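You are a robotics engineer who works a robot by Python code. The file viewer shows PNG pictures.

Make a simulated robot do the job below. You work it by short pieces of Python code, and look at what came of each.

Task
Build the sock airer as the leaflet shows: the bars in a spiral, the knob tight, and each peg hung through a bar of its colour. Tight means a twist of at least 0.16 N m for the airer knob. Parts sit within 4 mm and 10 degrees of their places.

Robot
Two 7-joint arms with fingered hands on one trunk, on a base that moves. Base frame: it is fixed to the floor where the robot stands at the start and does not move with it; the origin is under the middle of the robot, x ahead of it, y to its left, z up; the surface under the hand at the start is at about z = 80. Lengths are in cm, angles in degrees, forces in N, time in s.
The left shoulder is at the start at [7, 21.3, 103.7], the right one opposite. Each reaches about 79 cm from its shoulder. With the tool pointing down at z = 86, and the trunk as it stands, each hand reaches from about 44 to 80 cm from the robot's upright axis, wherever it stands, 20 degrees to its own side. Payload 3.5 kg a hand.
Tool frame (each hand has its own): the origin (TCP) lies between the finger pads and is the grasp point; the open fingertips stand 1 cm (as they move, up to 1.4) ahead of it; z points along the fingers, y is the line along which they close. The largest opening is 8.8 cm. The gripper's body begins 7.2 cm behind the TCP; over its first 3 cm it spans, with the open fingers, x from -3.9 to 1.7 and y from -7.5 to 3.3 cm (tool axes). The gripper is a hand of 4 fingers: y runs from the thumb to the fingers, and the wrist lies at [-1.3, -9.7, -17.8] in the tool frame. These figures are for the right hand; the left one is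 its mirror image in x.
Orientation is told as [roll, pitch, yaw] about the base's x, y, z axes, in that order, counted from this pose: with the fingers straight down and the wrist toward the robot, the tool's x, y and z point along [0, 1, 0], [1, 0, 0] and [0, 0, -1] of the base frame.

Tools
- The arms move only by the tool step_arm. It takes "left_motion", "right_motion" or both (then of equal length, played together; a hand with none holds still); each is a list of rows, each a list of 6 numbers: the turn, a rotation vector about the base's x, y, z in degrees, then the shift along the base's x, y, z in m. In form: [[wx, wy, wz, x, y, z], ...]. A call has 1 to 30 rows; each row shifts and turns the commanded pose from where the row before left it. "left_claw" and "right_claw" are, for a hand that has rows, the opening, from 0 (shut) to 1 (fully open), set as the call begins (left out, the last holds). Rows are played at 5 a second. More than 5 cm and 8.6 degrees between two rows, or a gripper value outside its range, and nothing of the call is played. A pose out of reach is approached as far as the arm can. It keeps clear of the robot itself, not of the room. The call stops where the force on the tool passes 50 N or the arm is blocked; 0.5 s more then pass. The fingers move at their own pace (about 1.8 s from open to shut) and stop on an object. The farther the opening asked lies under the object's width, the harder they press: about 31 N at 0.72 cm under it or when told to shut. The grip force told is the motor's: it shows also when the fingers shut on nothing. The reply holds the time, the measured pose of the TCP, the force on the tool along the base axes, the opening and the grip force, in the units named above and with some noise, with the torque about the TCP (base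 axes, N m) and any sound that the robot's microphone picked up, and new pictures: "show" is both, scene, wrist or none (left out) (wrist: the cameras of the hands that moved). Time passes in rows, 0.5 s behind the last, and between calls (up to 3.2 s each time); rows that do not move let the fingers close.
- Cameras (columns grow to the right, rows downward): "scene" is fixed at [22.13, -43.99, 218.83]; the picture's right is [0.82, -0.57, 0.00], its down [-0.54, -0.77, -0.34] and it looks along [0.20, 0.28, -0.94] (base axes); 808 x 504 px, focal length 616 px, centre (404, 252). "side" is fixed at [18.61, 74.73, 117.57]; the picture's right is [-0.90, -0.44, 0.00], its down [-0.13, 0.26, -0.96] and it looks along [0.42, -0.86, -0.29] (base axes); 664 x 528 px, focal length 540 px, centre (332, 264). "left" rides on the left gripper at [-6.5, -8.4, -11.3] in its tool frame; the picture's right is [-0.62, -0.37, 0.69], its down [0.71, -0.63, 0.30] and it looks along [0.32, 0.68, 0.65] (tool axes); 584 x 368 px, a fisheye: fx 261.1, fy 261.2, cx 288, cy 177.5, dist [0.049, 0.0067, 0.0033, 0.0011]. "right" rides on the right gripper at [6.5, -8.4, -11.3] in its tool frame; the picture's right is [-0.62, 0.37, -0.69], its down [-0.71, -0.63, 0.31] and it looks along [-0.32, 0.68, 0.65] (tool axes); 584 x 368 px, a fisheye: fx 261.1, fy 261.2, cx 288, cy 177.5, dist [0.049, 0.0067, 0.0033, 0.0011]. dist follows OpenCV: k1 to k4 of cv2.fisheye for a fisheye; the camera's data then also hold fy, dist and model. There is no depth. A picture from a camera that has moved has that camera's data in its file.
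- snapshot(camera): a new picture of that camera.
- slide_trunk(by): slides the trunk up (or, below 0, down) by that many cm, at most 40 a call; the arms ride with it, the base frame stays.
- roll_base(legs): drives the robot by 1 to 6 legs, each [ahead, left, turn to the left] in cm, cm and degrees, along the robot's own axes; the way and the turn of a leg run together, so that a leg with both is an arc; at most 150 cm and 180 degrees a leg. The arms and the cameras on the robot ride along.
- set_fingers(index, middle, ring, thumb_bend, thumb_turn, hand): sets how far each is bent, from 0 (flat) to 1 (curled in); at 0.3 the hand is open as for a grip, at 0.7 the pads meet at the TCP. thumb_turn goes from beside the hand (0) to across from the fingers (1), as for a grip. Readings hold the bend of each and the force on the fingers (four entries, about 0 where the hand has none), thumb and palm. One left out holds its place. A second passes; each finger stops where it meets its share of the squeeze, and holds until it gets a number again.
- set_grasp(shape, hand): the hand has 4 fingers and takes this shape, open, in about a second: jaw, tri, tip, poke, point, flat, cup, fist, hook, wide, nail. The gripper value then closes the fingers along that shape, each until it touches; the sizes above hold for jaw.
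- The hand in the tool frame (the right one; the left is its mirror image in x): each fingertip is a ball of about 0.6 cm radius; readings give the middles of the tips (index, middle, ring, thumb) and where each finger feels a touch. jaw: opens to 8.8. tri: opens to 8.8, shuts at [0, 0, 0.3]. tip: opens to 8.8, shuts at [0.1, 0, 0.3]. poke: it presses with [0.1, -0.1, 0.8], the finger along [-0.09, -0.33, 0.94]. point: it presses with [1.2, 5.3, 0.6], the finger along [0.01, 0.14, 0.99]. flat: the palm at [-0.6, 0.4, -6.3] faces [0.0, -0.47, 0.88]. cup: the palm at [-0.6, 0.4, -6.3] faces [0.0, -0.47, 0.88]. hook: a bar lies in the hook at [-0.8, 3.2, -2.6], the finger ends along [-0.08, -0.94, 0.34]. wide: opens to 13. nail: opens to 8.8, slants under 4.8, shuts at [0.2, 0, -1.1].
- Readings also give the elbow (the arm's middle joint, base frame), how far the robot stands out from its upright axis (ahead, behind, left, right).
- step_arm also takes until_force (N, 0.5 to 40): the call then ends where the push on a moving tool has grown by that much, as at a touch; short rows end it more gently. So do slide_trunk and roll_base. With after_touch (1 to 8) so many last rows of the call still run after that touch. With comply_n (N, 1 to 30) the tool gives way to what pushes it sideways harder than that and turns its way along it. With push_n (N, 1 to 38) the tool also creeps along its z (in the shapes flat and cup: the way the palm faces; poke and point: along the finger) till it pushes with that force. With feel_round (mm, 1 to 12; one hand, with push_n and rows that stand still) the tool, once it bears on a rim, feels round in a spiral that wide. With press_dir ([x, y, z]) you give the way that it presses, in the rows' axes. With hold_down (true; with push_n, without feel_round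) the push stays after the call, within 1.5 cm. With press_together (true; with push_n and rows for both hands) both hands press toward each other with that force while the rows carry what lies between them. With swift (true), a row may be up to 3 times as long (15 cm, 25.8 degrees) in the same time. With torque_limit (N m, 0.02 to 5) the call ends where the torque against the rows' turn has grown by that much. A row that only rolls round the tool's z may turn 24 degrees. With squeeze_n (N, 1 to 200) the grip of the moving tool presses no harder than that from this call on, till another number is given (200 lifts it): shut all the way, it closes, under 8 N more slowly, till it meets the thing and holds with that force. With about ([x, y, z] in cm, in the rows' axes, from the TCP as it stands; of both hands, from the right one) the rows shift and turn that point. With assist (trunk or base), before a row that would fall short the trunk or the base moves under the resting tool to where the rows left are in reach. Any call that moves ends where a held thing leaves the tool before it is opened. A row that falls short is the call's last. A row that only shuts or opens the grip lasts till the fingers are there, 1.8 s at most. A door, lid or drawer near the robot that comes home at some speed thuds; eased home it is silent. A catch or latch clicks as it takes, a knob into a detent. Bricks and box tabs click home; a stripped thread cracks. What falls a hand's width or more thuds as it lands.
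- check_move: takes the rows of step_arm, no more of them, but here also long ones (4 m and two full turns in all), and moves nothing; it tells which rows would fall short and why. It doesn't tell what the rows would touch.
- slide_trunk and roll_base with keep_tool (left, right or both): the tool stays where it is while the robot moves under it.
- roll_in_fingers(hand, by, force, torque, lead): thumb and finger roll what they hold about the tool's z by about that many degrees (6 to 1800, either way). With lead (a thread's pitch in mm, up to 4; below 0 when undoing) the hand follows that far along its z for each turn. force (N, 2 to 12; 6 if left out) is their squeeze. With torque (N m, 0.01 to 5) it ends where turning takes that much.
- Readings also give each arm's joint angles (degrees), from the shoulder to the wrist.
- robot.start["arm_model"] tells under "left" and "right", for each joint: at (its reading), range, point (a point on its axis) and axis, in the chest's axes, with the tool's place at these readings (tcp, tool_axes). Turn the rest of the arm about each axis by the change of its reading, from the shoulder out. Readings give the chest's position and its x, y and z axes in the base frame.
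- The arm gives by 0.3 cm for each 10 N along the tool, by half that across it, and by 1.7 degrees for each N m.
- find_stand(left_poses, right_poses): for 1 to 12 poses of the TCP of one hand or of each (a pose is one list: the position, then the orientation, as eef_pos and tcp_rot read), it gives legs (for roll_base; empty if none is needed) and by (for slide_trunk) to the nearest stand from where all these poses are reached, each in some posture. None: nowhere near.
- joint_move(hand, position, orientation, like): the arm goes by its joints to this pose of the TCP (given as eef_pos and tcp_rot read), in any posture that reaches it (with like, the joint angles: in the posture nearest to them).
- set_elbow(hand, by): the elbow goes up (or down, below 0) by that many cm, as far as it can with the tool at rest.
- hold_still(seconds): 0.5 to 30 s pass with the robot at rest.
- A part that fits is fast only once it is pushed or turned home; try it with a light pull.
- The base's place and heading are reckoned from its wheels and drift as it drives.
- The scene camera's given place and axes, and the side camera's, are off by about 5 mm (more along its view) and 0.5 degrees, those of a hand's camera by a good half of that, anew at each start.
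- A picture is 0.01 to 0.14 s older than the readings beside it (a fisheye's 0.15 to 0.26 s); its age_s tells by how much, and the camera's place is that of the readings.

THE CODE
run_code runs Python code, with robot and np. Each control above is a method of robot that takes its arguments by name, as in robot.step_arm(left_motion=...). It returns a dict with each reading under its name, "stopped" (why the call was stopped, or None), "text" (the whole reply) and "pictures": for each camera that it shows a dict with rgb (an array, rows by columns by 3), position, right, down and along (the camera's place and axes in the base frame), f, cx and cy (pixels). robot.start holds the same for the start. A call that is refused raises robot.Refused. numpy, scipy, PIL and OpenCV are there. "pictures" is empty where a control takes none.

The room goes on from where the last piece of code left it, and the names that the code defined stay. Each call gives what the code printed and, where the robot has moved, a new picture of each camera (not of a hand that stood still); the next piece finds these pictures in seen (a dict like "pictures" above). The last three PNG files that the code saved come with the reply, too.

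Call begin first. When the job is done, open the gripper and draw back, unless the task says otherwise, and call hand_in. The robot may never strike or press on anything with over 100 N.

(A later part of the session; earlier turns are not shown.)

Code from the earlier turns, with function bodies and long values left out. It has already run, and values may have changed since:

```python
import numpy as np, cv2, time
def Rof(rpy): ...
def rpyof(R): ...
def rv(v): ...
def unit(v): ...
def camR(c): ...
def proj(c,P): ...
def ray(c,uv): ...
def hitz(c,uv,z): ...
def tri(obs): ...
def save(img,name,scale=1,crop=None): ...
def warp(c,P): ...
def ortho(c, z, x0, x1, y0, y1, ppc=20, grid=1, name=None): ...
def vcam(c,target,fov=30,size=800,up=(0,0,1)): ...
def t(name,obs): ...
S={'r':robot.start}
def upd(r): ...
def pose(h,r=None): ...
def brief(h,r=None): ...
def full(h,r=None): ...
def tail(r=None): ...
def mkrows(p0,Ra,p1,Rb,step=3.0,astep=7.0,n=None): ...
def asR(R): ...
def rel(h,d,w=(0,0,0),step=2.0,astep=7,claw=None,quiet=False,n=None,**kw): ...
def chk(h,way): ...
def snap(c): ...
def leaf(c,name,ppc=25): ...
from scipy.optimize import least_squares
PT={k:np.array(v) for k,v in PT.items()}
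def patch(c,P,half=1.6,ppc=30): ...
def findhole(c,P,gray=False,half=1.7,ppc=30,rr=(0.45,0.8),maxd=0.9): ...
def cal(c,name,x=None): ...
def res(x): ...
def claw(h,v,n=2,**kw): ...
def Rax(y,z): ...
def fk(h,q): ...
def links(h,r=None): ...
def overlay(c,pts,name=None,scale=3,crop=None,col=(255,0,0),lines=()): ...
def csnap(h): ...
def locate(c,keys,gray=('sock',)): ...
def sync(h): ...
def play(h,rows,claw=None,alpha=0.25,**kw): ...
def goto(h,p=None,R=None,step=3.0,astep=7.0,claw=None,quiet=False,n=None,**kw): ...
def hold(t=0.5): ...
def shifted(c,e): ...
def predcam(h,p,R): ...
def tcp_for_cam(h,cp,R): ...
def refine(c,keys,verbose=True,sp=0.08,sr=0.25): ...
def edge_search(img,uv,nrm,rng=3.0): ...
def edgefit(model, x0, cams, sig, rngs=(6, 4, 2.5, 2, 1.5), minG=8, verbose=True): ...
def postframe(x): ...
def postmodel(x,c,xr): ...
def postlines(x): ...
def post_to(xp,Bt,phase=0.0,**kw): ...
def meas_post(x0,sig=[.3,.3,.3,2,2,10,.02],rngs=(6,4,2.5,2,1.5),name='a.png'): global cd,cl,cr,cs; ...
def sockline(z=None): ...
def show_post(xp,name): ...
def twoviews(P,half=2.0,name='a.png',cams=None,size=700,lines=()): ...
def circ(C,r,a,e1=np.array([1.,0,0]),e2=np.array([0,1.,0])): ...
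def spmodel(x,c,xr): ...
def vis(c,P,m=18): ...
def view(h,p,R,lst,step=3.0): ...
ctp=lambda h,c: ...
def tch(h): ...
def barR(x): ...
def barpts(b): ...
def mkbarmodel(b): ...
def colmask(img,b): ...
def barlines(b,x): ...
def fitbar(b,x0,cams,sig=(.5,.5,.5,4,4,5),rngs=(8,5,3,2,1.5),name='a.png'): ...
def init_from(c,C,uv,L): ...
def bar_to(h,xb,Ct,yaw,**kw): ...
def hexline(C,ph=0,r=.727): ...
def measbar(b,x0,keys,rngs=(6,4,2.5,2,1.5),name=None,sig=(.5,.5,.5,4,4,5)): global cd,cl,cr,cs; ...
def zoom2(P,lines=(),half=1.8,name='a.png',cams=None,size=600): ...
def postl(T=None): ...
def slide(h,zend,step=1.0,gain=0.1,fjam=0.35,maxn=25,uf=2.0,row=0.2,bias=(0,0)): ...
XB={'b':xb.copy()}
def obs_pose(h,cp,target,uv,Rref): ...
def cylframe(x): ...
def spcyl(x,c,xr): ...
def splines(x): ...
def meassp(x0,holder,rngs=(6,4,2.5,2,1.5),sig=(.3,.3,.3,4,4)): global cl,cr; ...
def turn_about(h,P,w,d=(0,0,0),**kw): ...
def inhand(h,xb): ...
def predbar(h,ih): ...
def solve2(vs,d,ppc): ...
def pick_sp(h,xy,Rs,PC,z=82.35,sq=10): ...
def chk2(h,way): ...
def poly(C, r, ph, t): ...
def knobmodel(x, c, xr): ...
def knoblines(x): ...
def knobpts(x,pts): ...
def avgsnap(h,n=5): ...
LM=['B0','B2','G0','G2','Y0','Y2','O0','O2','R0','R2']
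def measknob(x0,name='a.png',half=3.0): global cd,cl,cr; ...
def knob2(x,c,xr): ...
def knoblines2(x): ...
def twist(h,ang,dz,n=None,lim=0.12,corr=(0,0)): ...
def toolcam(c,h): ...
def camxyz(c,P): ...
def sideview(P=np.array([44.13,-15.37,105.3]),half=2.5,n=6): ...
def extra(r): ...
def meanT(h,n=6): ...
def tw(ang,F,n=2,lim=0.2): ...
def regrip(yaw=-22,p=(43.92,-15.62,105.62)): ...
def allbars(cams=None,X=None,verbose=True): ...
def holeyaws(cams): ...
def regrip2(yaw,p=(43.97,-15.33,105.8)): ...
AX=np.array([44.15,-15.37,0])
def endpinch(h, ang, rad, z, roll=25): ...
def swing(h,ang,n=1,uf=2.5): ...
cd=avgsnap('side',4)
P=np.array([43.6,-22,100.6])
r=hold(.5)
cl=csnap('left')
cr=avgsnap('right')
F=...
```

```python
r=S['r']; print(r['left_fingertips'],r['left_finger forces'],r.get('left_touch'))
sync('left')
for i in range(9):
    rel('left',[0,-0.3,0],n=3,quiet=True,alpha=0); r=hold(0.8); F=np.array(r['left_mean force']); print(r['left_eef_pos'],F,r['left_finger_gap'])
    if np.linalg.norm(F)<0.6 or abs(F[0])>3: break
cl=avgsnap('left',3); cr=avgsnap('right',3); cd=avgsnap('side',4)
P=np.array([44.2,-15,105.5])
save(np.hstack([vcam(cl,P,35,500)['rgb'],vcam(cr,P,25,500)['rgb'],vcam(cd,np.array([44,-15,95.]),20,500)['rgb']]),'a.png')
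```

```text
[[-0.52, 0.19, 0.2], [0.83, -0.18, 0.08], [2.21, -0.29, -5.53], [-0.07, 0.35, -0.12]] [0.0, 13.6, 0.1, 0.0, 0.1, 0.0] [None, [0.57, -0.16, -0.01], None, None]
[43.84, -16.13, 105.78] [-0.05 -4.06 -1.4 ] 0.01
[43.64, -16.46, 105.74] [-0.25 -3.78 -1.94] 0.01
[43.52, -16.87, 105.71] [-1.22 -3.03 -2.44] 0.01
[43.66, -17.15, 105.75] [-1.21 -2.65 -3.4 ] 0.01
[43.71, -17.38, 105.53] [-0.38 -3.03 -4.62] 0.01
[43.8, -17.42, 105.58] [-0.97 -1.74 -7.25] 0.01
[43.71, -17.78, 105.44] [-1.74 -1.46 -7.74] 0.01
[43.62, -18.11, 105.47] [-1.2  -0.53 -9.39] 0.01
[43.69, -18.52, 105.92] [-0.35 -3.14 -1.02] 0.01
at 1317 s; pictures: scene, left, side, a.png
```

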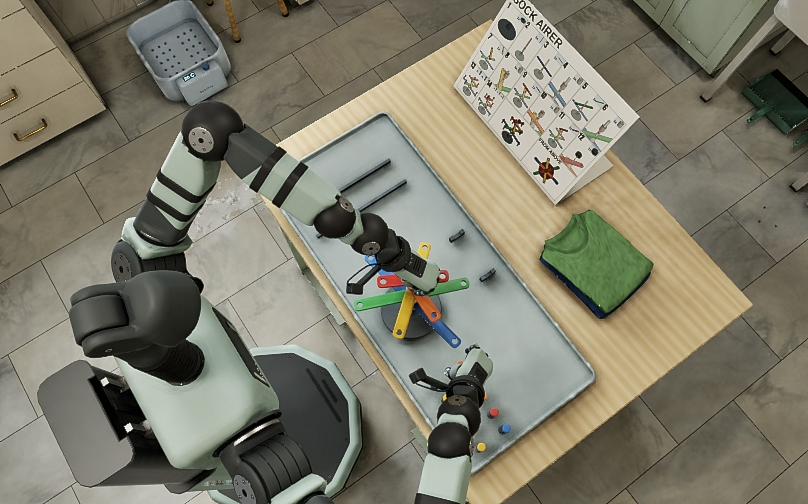

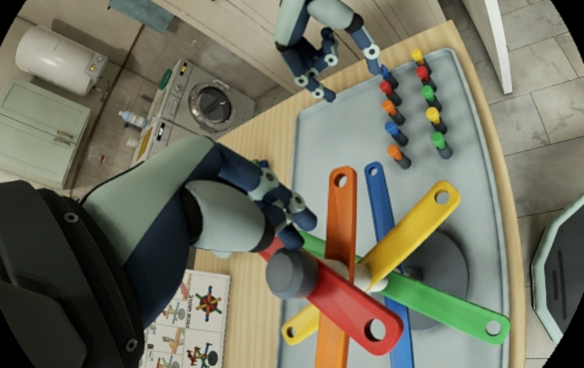

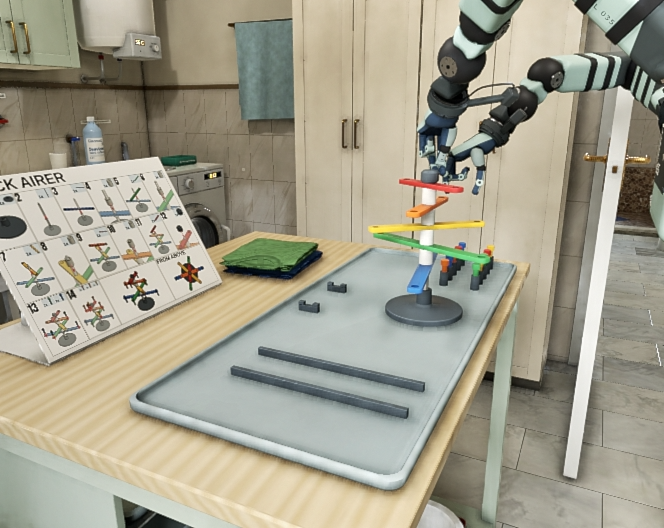

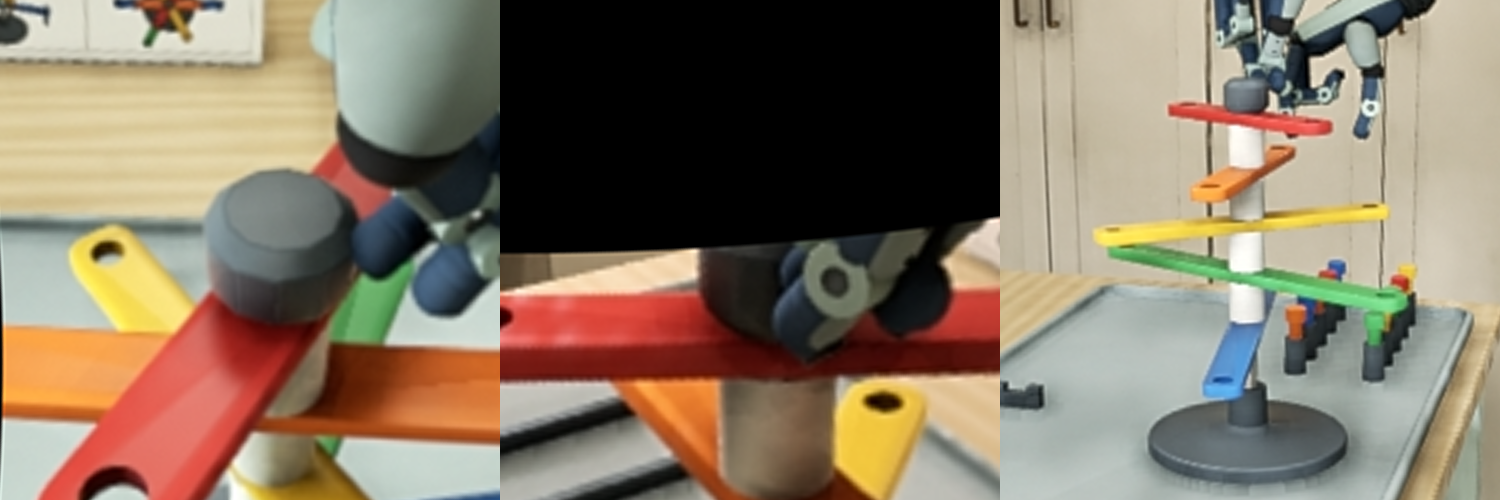

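```python
for i in range(6):
    rel('left',[-0.03,-0.25,0.0],n=3,quiet=True,alpha=0); r=hold(0.8); F=np.array(r['left_mean force']); print(r['left_eef_pos'],F,r['left_finger_gap'],r['left_finger forces'])
    if np.linalg.norm(F)<0.6: break
if np.linalg.norm(F)<0.6:
    rel('left',[-0.1,-0.5,0.3],n=3,quiet=True,alpha=0)
    r=rel('left',[0,0,5],step=0.8,until_force=2); hold(1)
cl=avgsnap('left',3); cr=avgsnap('right',3); cd=avgsnap('side',4)
P=np.array([44.2,-15,105.5])
save(np.hstack([vcam(cl,P,35,500)['rgb'],vcam(cr,np.array([44.2,-15,92]),50,500)['rgb'],vcam(cd,np.array([44,-15,95.]),20,500)['rgb']]),'a.png')
```

```text
[43.7, -18.55, 105.99] [-0.39 -2.71 -0.35] 0.01 [0.0, 2.9, 0.0, 0.0, 0.0, 0.1]
[43.63, -18.91, 105.9] [ 0.19 -0.57 -0.48] 0.01 [0.1, 0.7, 0.0, 0.0, 0.0, 0.0]
[43.48, -19.04, 105.86] [ 0.12 -0.02  0.25] 0.01 [0.0, 0.1, 0.0, 0.0, 0.0, 0.0]
left pos [43.36, -19.63, 111.09] rot [-0.3, -0.2, -53.3] F [-0.2, -0.2, 0.5] T [-0.01, 0.02, 0.02] gap 0.01 gf 24.2 stop: None
at 1327 s; pictures: scene, left, side, a.png
```

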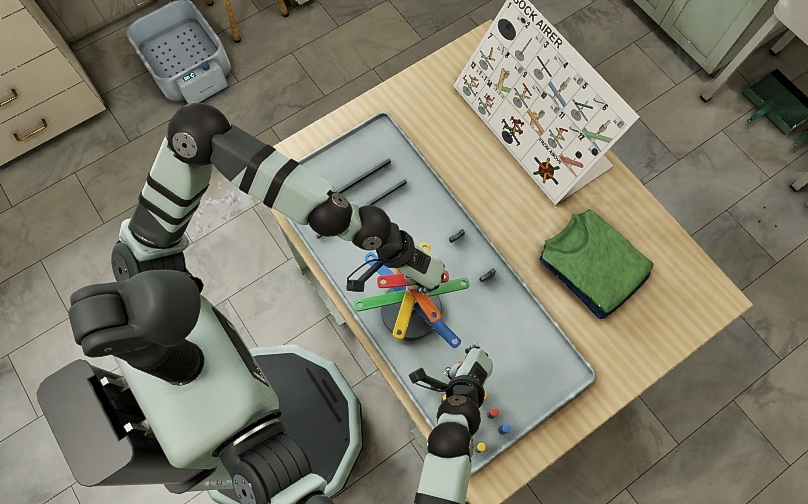

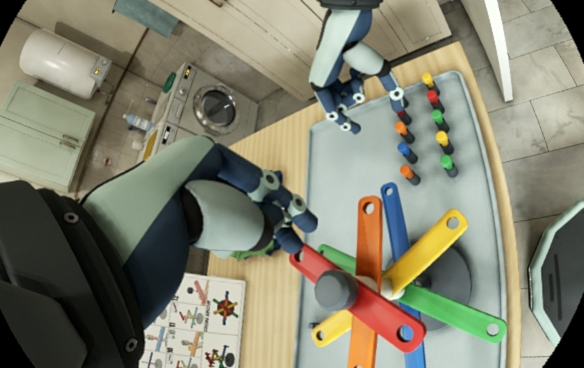

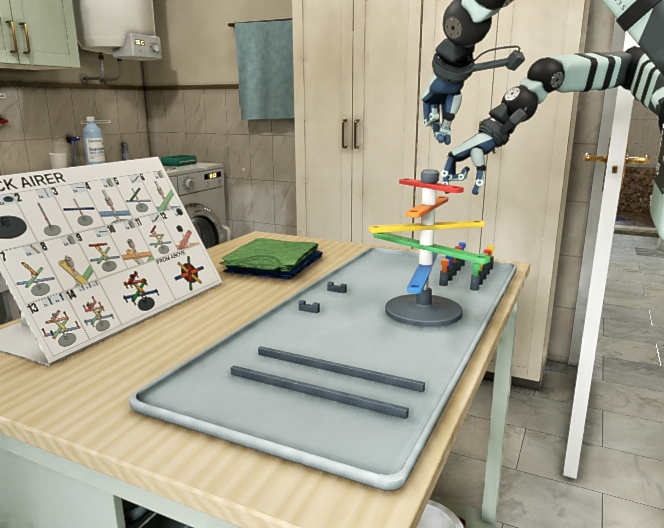

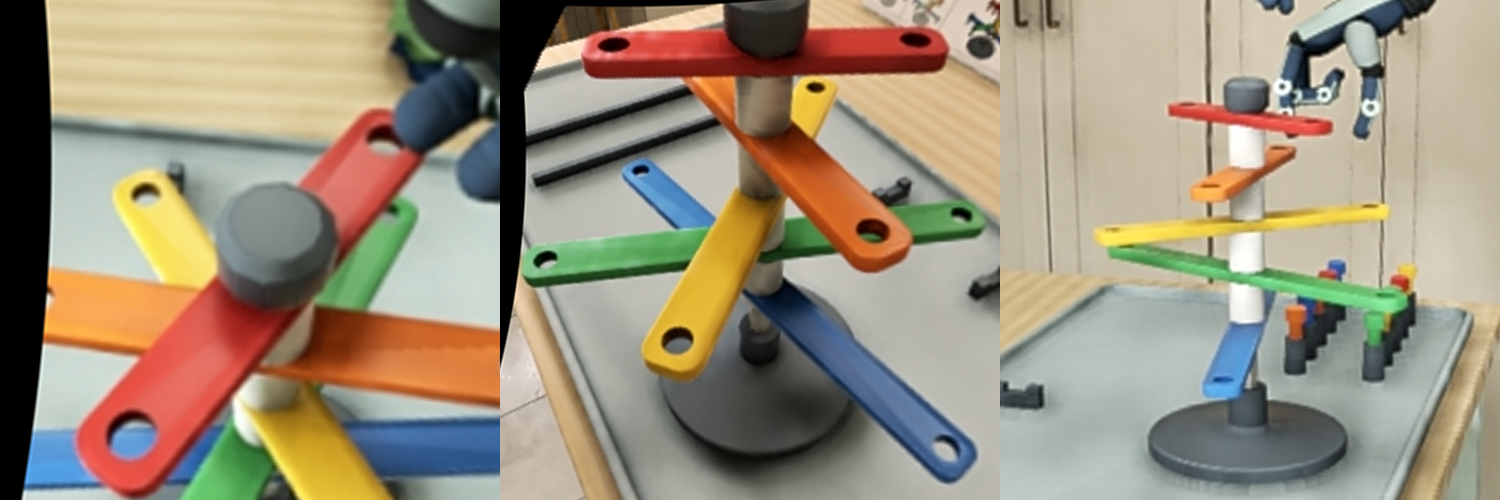

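```python
goto('left',[47,-8,114],Rof([0,0,-55]),quiet=True); claw('left',0.46,n=4)
goto('left',[52,-3,110],Rof([-15,0,-60]),quiet=True); hold(1)
RAD=dict(b=13.0,g=11.2,y=9.4,o=7.6,r=5.8); ZT=dict(b=89.97,g=93.55,y=97.15,o=100.75,r=104.37)
KEY=dict(b='B',g='G',y='Y',o='O',r='R')
def setstate(st):
    global AX,ST
    ST=dict(st); AX=np.array([st['x'],st['y0'],0])
    for b in 'bgyor':
        u=np.array([np.cos(np.radians(st[b])),np.sin(np.radians(st[b])),0]); C=AX+[0,0,ZT[b]]
        PT[KEY[b]+'0']=C+RAD[b]*u; PT[KEY[b]+'2']=C-RAD[b]*u; XB[b]=np.r_[C,st[b],0,0]
def getstate(cams,maxd=1.0,verbose=True,fixax=False):
    obs=[]
    for ci,c in enumerate(cams):
        for b in 'bgyor':
            for e,s in (('0',1),('2',-1)):
                f=findhole(c,PT[KEY[b]+e],maxd=maxd,half=maxd+0.95)
                if f: obs.append((ci,b,s,f[0]))
    n=len(cams); x0=np.r_[ST['x'],ST['y0'],[ST[b] for b in 'bgyor'],np.zeros(6*n)]
    def res(x):
        cc=[cal(c,None,x[7+6*i:13+6*i]) for i,c in enumerate(cams)]; o=[]
        for ci,b,s,uv in obs:
            a=np.radians(x[2+'bgyor'.index(b)]); o.append((proj(cc[ci],np.array([x[0]+s*RAD[b]*np.cos(a),x[1]+s*RAD[b]*np.sin(a),ZT[b]]))-uv)/0.4)
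        for i,c in enumerate(cams):
            k=1 if c.get('model') else 0.4
            o+= [x[7+6*i:10+6*i]/(0.1*k),x[10+6*i:13+6*i]/(0.25*k*k)]
        o+=[(x[:2]-x0[:2])/(0.03 if fixax else 2),(x[2:7]-x0[2:7])/20]
        return np.concatenate(o)
    s=least_squares(res,x0,loss='soft_l1'); x=s.x
    st=dict(x=x[0],y0=x[1],**{b:x[2+i] for i,b in enumerate('bgyor')})
    if verbose: print({k:round(float(v),2) for k,v in st.items()},'n',{b:sum(o[1]==b for o in obs) for b in 'bgyor'},'maxres',np.abs(s.fun[:2*len(obs)]).max().round(1))
    setstate(st); return st
cs=avgsnap('scene',4)
for nm,uv,z in (('b',(455,342),89.97),('g',(360,304),93.55),('g',(464,284),93.55),('y',(400,333),97.15),('y',(426,246),97.15),('r',(381,281),104.37),('r',(444,276),104.37)):
    print(nm,hitz(cs,uv,z))
setstate(dict(x=44.55,y0=-15.9,b=101,g=-21,y=40,o=90,r=-27))
cl=avgsnap('left',3); cr=avgsnap('right',3)
getstate([cl,cr,cs],1.5); getstate([cl,cr,cs],0.8)
lines=sum([list(barlines(b,XB[b])) for b in 'bgyor'],[])
save(np.vstack([overlay(c,[],None,2,lines=lines) for c in (cl,cr)]),'a.png')
```

```text
b [ 46.52  -28.789  89.97 ]
g [ 34.248 -11.437  93.55 ]
g [ 54.764 -20.299  93.55 ]
y [ 37.188 -21.924  97.15 ]
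y [52.226 -9.743 97.15 ]
r [ 39.071 -12.733 104.37 ]
r [ 49.71  -18.846 104.37 ]
{'x': 44.4, 'y0': -15.68, 'b': 99.2, 'g': -22.33, 'y': 38.81, 'o': 88.49, 'r': -29.0} n {'b': 4, 'g': 4, 'y': 4, 'o': 3, 'r': 4} maxres 1.1
{'x': 44.4, 'y0': -15.68, 'b': 99.22, 'g': -22.33, 'y': 38.81, 'o': 88.55, 'r': -28.97} n {'b': 4, 'g': 4, 'y': 4, 'o': 3, 'r': 4} maxres 1.2
at 1342 s; pictures: scene, left, side, a.png
```

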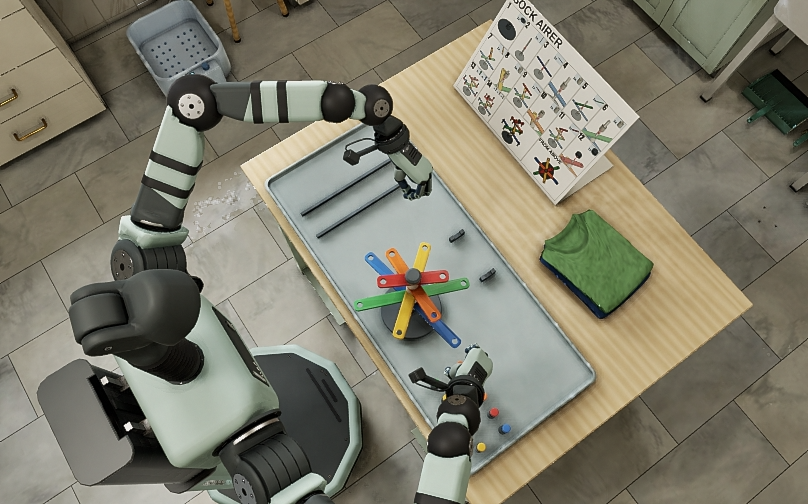

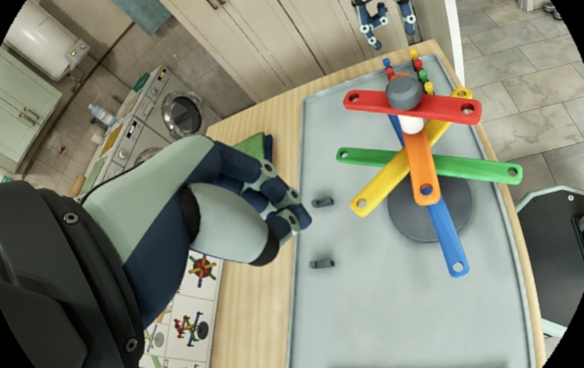

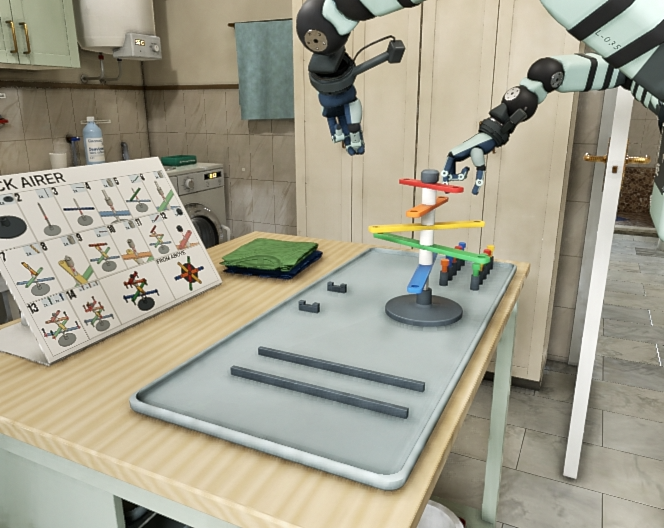

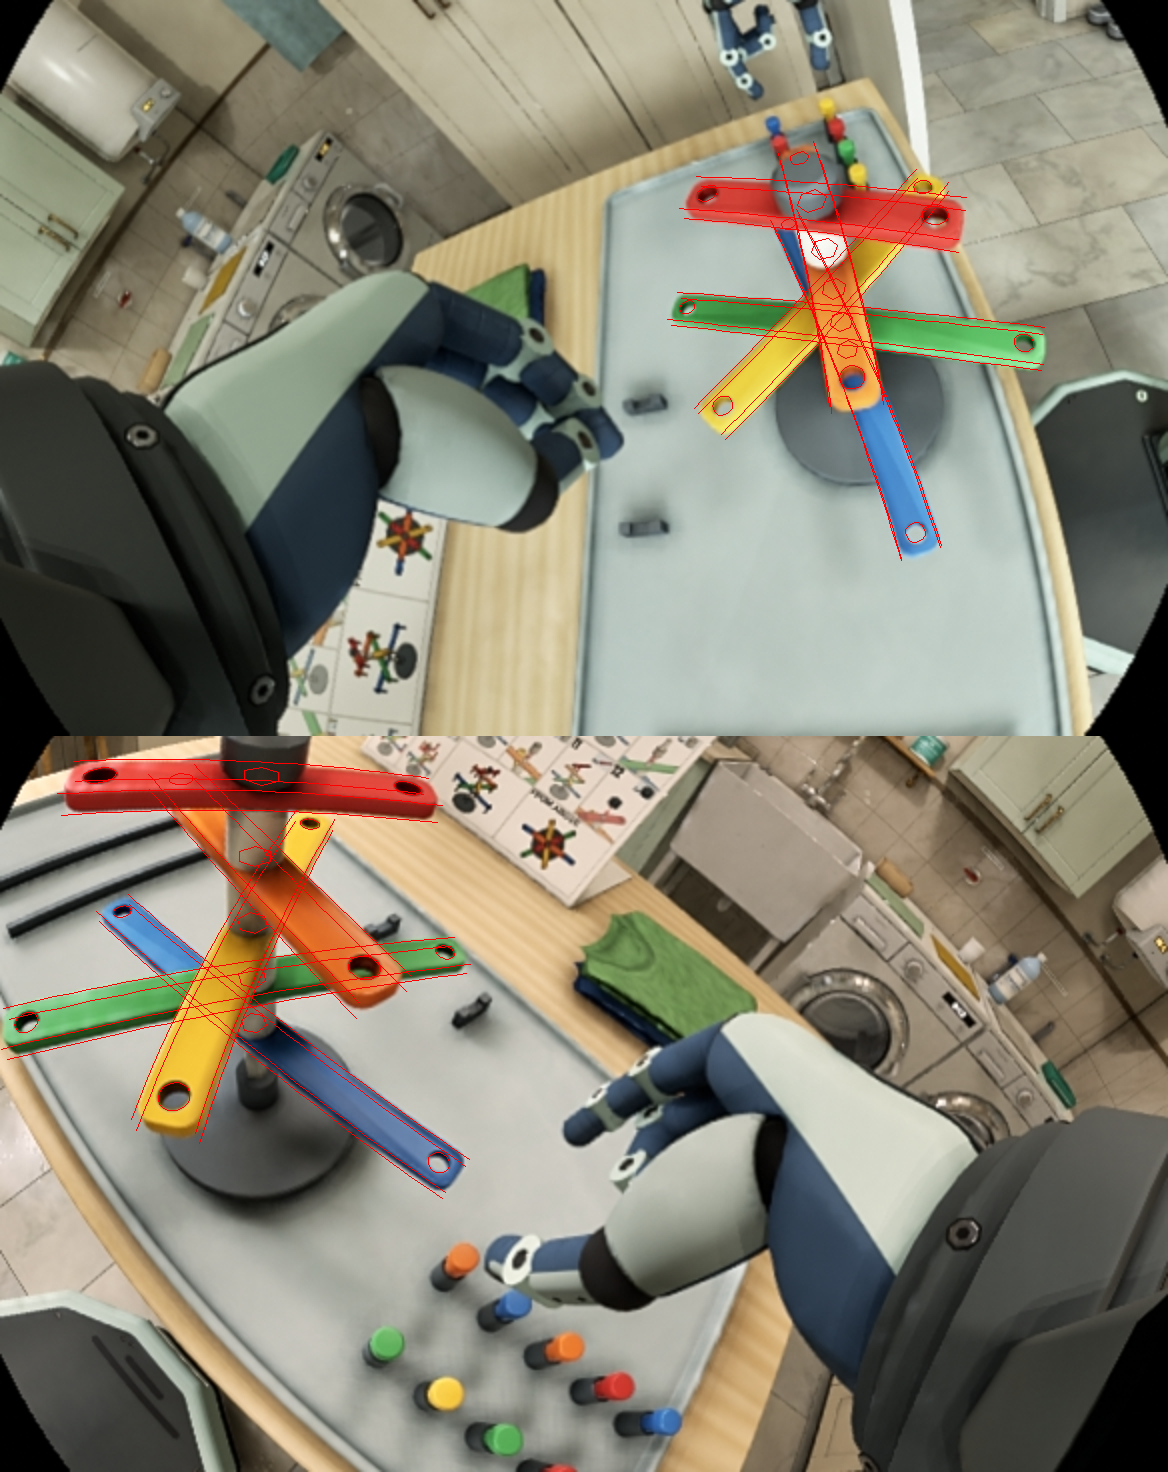

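```python
r=S['r']; print(r['left_bend'],r['left_fingertips'],r['left_finger forces'],r['left_gripper_force'],r['left_finger_gap'])
r=robot.set_grasp(shape='jaw',hand='left'); upd(r); extra(r)
r=hold(1.5); print(r['left_bend'],r['left_fingertips'],r['left_finger forces'],r['left_gripper_force'],r['left_finger_gap'])
save(snap('left')['rgb'],'a.png',2)
```

```text
[0.75, 0.74, 0.95, 0.81, 1.0] [[-0.48, -0.32, -0.5], [0.79, 0.13, -0.54], [2.09, -0.57, -4.58], [-0.12, 0.74, -0.56]] [0.0, 0.1, 0.0, 0.0, 0.0, 0.1] 0.1 1.48
[]
[0.31, 0.31, 0.3, 0.33, 0.97] [[-0.53, 4.79, 0.33], [0.89, 4.89, 0.36], [2.28, 5.09, 0.1], [-0.05, -4.96, 0.12]] [0.1, 0.0, 0.0, 0.0, 0.0, 0.0] 0.1 8.63
at 1346 s; pictures: scene, left, side, a.png
```

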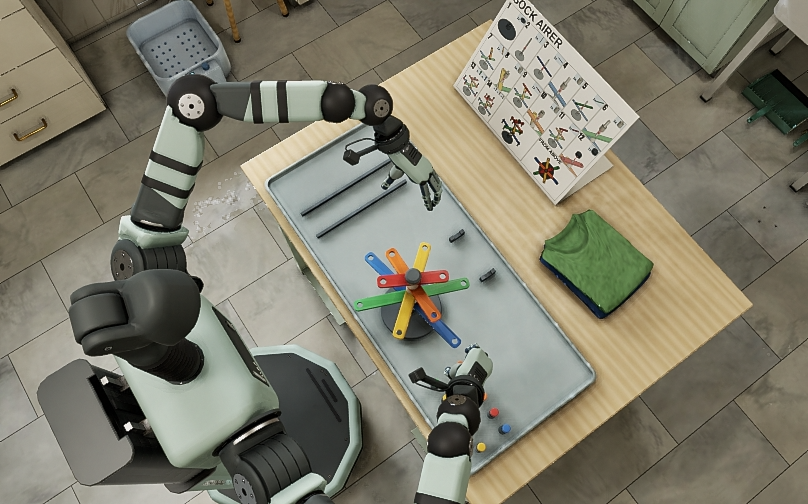

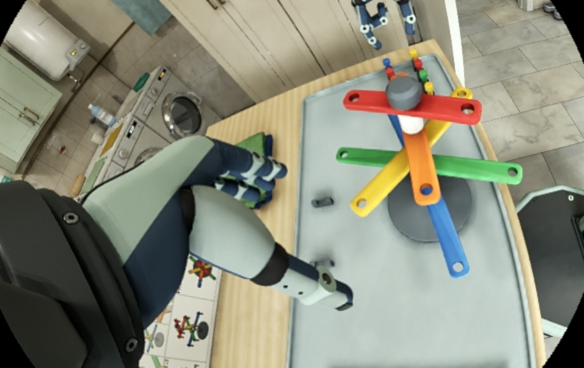

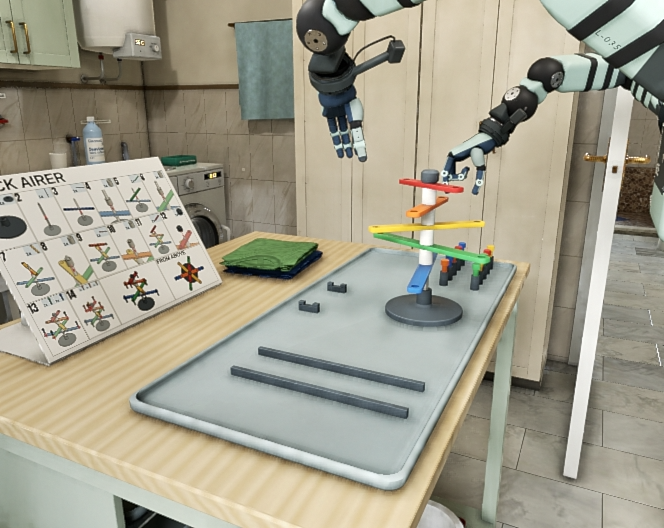

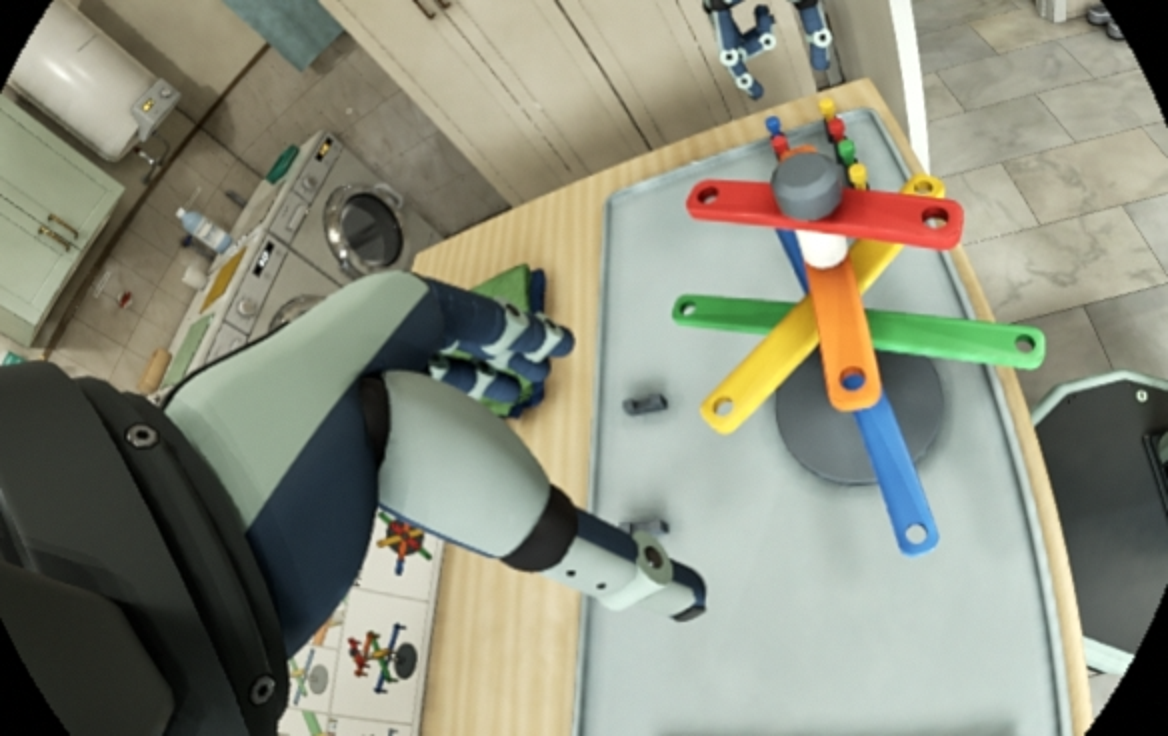

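```python
r=robot.set_grasp(shape='tip',hand='left'); upd(r); claw('left',0.42,n=6)
def look(fix=True,maxd=0.8,verbose=True):
    global cl,cr,cs
    cl=csnap('left'); cr=csnap('right'); cs=avgsnap('scene',2); return getstate([cl,cr,cs],maxd,verbose)
def nudge(h,b,e,target,inset=1.2,roll=25,maxit=9,fmax=2.2):
    ang=ST[b]+(0 if e=='0' else 180); ang=(ang+180)%360-180; rad=RAD[b]-inset
    P,R=endpinch(h,ang,rad,ZT[b]-0.45,roll); u=np.array([np.cos(np.radians(ang)),np.sin(np.radians(ang)),0])
    t=chk2(h,[(P+4*u+[0,0,3],R),(P,R)]); print(t)
    if 'every' not in t: return
    goto(h,P+4*u+[0,0,3],R,claw=0.42,quiet=True); goto(h,P+1.0*u+[0,0,1.0],R,step=1,quiet=True)
    r=goto(h,P,R,step=0.4,until_force=2.0)
    if r['stopped']: return
    sg=np.sign(target-ST[b]); tot=sg*np.degrees(0.5/rad); swing(h,tot,n=2,uf=2.0); look()
    for i in range(maxit):
        err=(target-ST[b])*sg
        if err<0.5: break
        d=sg*min(max(err*0.8,0.7),2.0); tq,stp=swing(h,d,n=2,uf=2.0); tot+=d; look()
        if stp or np.linalg.norm(S['r'][h+'_mean force'])>fmax: break
    swing(h,-sg*np.degrees(0.55/rad),n=2)
    rel(h,1.0*u+[0,0,1.2],step=0.6,quiet=True); rel(h,3*u+[0,0,2],step=1.2,quiet=True); hold(1); look()
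nudge('right','b','2',93.5)
```

```text
every row is in reach
right pos [46.56, -27.36, 89.65] rot [25.0, 0.1, 8.9] F [0.4, -0.7, -0.1] T [0.03, -0.02, -0.03] gap 3.63 gf 0.1 stop: None
[45.93, -27.52, 89.65] 6.9 [-0.15  0.08 -0.02] torque -0.017 
{'x': 44.41, 'y0': -15.66, 'b': 99.24, 'g': -22.2, 'y': 38.66, 'o': 88.43, 'r': -29.12} n {'b': 3, 'g': 3, 'y': 2, 'o': 2, 'r': 2} maxres 0.8
[45.61, -27.52, 89.74] 4.8 [ 0.45  0.16 -0.24] torque 0.056 
{'x': 44.41, 'y0': -15.71, 'b': 99.17, 'g': -22.26, 'y': 38.68, 'o': 88.41, 'r': -29.19} n {'b': 3, 'g': 4, 'y': 3, 'o': 3, 'r': 2} maxres 0.9
[44.99, -27.62, 89.67] 2.8 [ 1.38  0.17 -0.34] torque 0.166 stopped in row 2 (right hand): the force on the tool changed by as much as was asked; the commanded pose now lies on the row's line, as far along as the tool got
{'x': 44.43, 'y0': -15.65, 'b': 96.55, 'g': -24.68, 'y': 37.06, 'o': 87.44, 'r': -29.41} n {'b': 3, 'g': 4, 'y': 3, 'o': 2, 'r': 3} maxres 1.0
[45.68, -27.57, 89.73] 5.5 [ 0.29  0.11 -0.29] torque 0.036 
{'x': 44.4, 'y0': -15.65, 'b': 96.76, 'g': -24.58, 'y': 37.11, 'o': 87.74, 'r': -29.27} n {'b': 5, 'g': 4, 'y': 2, 'o': 3, 'r': 3} maxres 1.2
at 1365 s; pictures: scene, right, left, side
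```

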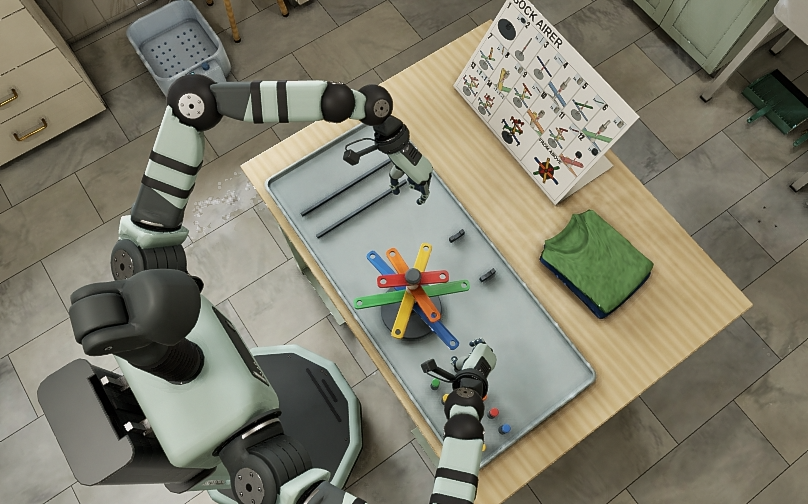

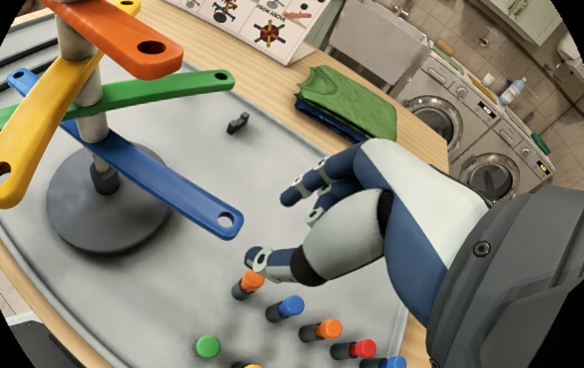

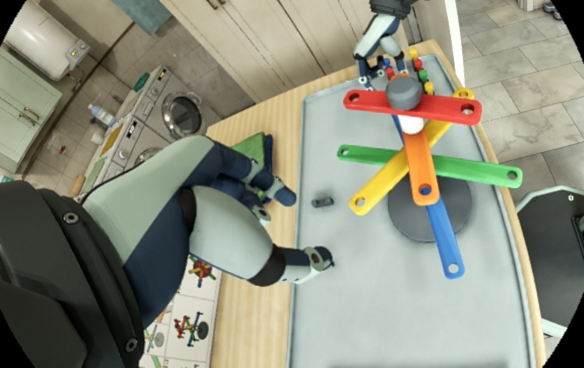

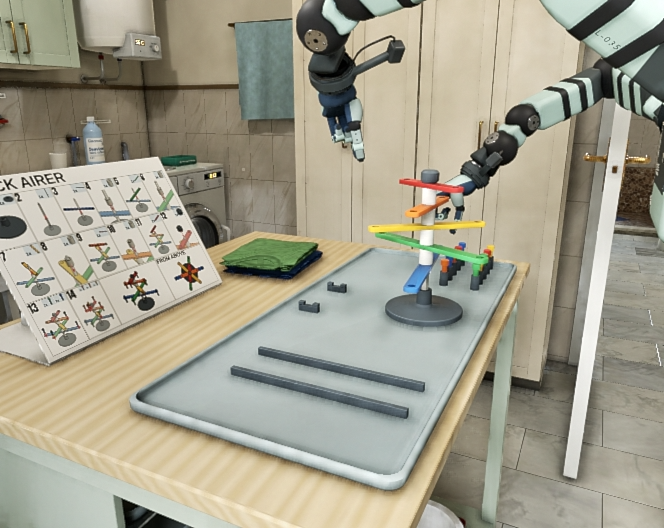

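```python
def straddle(h,b,e,inset,roll=25):
    ang=ST[b]+(0 if e=='0' else 180); ang=(ang+180)%360-180; rad=RAD[b]-inset
    P,R=endpinch(h,ang,rad,ZT[b]-0.45,roll); u=np.array([np.cos(np.radians(ang)),np.sin(np.radians(ang)),0])
    t=chk2(h,[(P+4*u+[0,0,3],R),(P,R)]); print(t); assert 'every' in t
    goto(h,P+4*u+[0,0,3],R,claw=0.42,quiet=True); goto(h,P+1.0*u+[0,0,1.0],R,step=1,quiet=True)
    r=goto(h,P,R,step=0.4,until_force=2.0); assert not r['stopped']
    return u,rad
def push(h,b,target,rad,maxit=8,fmax=2.3,first=True):
    sg=np.sign(target-ST[b])
    if first: swing(h,sg*np.degrees(0.75/rad),n=3,uf=2.5); look()
    for i in range(maxit):
        err=(target-ST[b])*sg
        if err<0.5: break
        d=sg*min(max(err*0.7,0.7),1.4); tq,stp=swing(h,d,n=2,uf=3.0); look()
        if stp or np.linalg.norm(S['r'][h+'_mean force'][:2])>fmax: break
    return sg
def leave(h,u,rad,sg):
    swing(h,-sg*np.degrees(0.7/rad),n=3)
    rel(h,1.0*u+[0,0,1.2],step=0.6,quiet=True); rel(h,3*u+[0,0,2],step=1.2,quiet=True); hold(1); look()
goto('right',[44,-32,103],Rof([20,0,5]),quiet=True)
uL,radL=straddle('left','y','0',0.2)
sgL=push('left','y',33.8,radL)
```

```text
every row is in reach
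left pos [51.87, -9.89, 96.68] rot [-25.0, -0.1, -52.9] F [-0.2, 1.0, 0.2] T [0.01, -0.01, 0.03] gap 3.66 gf 0.1 stop: None
[52.41, -10.54, 96.69] -57.3 [-0.24  0.06  0.23] torque 0.017 
{'x': 44.45, 'y0': -15.64, 'b': 96.81, 'g': -25.87, 'y': 35.82, 'o': 87.79, 'r': -29.22} n {'b': 3, 'g': 4, 'y': 3, 'o': 3, 'r': 4} maxres 0.8
[52.5, -10.77, 96.86] -58.9 [ 0.17 -0.02 -0.07] torque -0.01 
{'x': 44.42, 'y0': -15.67, 'b': 96.53, 'g': -27.22, 'y': 34.48, 'o': 87.73, 'r': -29.22} n {'b': 3, 'g': 4, 'y': 3, 'o': 3, 'r': 5} maxres 0.7
[52.62, -10.95, 96.78] -59.4 [-0.06  0.1  -0.1 ] torque 0.011 
{'x': 44.43, 'y0': -15.66, 'b': 96.48, 'g': -27.82, 'y': 33.87, 'o': 87.85, 'r': -29.21} n {'b': 4, 'g': 4, 'y': 3, 'o': 3, 'r': 4} maxres 0.7
at 1375 s; pictures: scene, right, left, side
```

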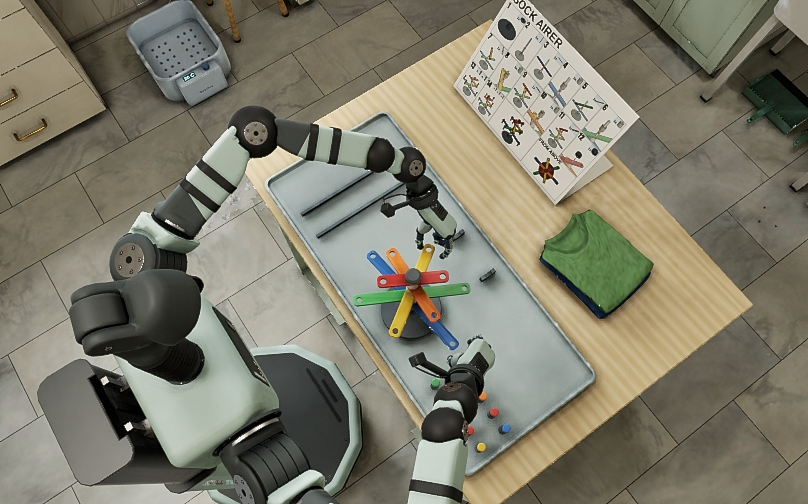

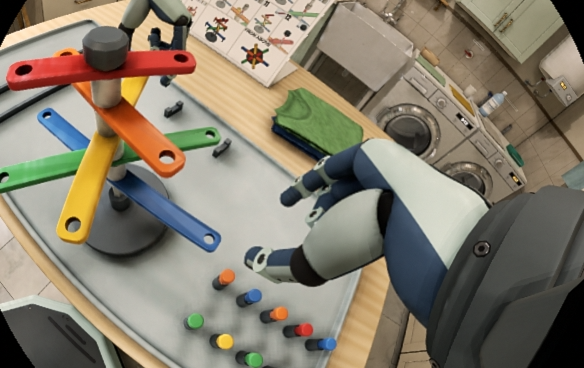

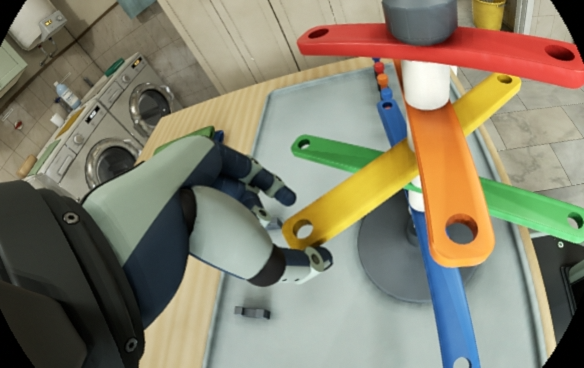

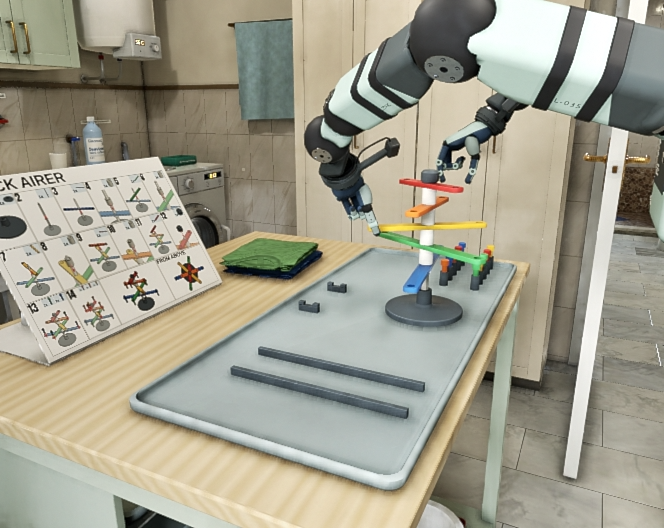

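```python
uR,radR=straddle('right','o','2',0.1)
sgR=push('right','o',93.0,radR,fmax=2.2)
print(S['r']['left_mean force'])
```

```text
every row is in reach
right pos [44.38, -23.31, 100.55] rot [25.2, 0.0, -2.4] F [0.6, -0.3, -0.7] T [0.0, -0.02, 0.0] gap 3.71 gf 0.1 stop: None
[45.16, -23.31, 100.34] 3.8 [-0.46 -0.42  0.15] torque -0.039 
{'x': 44.48, 'y0': -15.62, 'b': 96.52, 'g': -27.94, 'y': 33.99, 'o': 90.18, 'r': -27.1} n {'b': 1, 'g': 4, 'y': 2, 'o': 2, 'r': 4} maxres 2.2
[45.31, -23.39, 100.4] 5.0 [-0.37 -0.18  0.22] torque -0.03 
{'x': 44.46, 'y0': -15.66, 'b': 96.28, 'g': -28.13, 'y': 34.02, 'o': 91.49, 'r': -25.64} n {'b': 3, 'g': 4, 'y': 2, 'o': 2, 'r': 4} maxres 1.6
[45.54, -23.2, 100.56] 6.2 [-0.36 -0.05  0.27] torque -0.028 
{'x': 44.41, 'y0': -15.65, 'b': 96.14, 'g': -28.1, 'y': 34.02, 'o': 92.3, 'r': -24.93} n {'b': 2, 'g': 4, 'y': 2, 'o': 3, 'r': 4} maxres 1.8
[45.37, -23.25, 100.46] 6.7 [-0.04  0.04 -0.09] torque -0.003 
{'x': 44.42, 'y0': -15.65, 'b': 95.98, 'g': -28.2, 'y': 33.84, 'o': 92.84, 'r': -24.63} n {'b': 2, 'g': 5, 'y': 2, 'o': 3, 'r': 4} maxres 1.7
[0.02, 0.0, -0.39]
at 1386 s; pictures: scene, right, side
```

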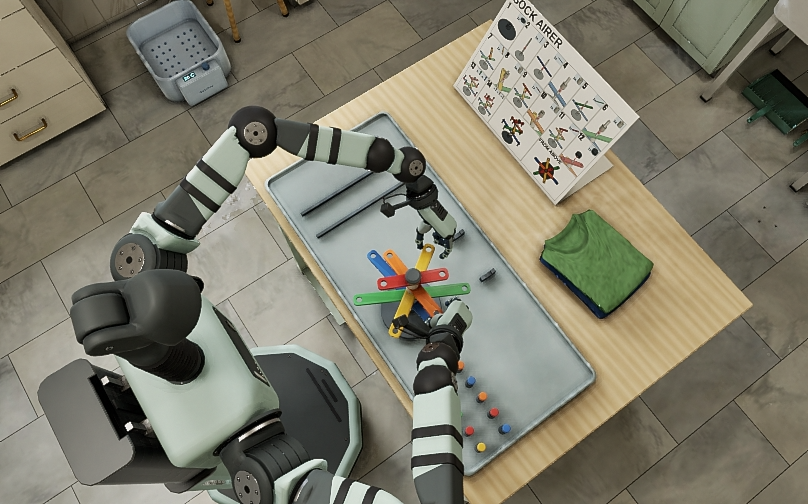

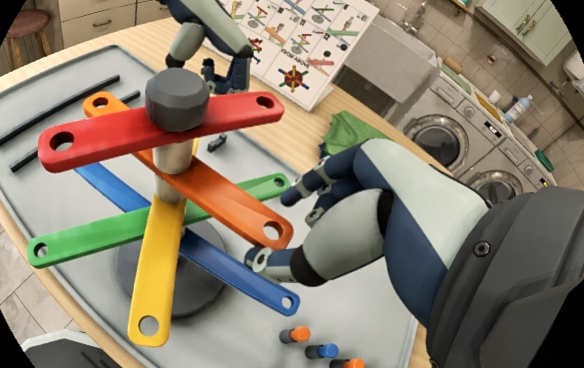

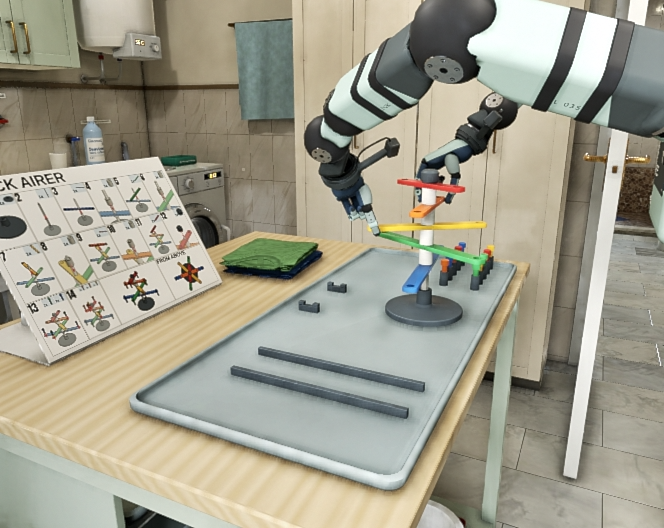

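```python
leave('right',uR,radR,sgR)
leave('left',uL,radL,sgL)
goto('right',[44,-32,103],Rof([20,0,5]),quiet=True)
goto('left',[53,-7,111],Rof([-10,0,-50]),quiet=True)
r=robot.set_grasp(shape='tri',hand='left'); upd(r)
goto('left',[AX[0]-0.15,AX[1]+0.05,110.5],Rof([0,0,-45]),claw=0.52,quiet=True); hold(1); look()
cl=refine(avgsnap('left',3),LM,False)
best=[]
for ph in (0,10,20):
    y,T=edgefit(knob2,np.array([AX[0],AX[1],106.6,0,0,ph]),[cl],[.2,.2,.1,.3,.3,20],(3,2.5,2,1.5),minG=3); print(y)
save(overlay(vcam(cl,y[:3]-[0,0,1],18,700),[],None,1,lines=knoblines2(y)),'a.png')
```

```text
[44.65, -23.07, 100.51] 1.9 [ 0.02  0.22 -0.23] torque 0.002 
{'x': 44.44, 'y0': -15.67, 'b': 96.07, 'g': -28.35, 'y': 33.65, 'o': 93.04, 'r': -24.47} n {'b': 2, 'g': 5, 'y': 3, 'o': 4, 'r': 5} maxres 0.9
[52.1, -10.29, 96.77] -55.2 [0.   0.19 0.23] torque 0.015 
{'x': 44.43, 'y0': -15.67, 'b': 96.08, 'g': -28.3, 'y': 33.67, 'o': 93.04, 'r': -24.5} n {'b': 3, 'g': 5, 'y': 3, 'o': 4, 'r': 4} maxres 1.0
{'x': 44.47, 'y0': -15.65, 'b': 96.05, 'g': -28.27, 'y': 33.55, 'o': 93.07, 'r': -24.74} n {'b': 5, 'g': 4, 'y': 3, 'o': 4, 'r': 5} maxres 0.9
  n 85 of 85 med|r| 0.53
[ 44.072 -15.597 107.25   -0.051   0.105  -2.111]
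  n 85 of 85 med|r| 0.53
[ 44.071 -15.597 107.25   -0.04    0.121  -1.757]
  n 85 of 85 med|r| 0.51
[ 44.067 -15.596 107.258  -0.064   0.098  27.146]
at 1403 s; pictures: scene, right, left, side, a.png
```

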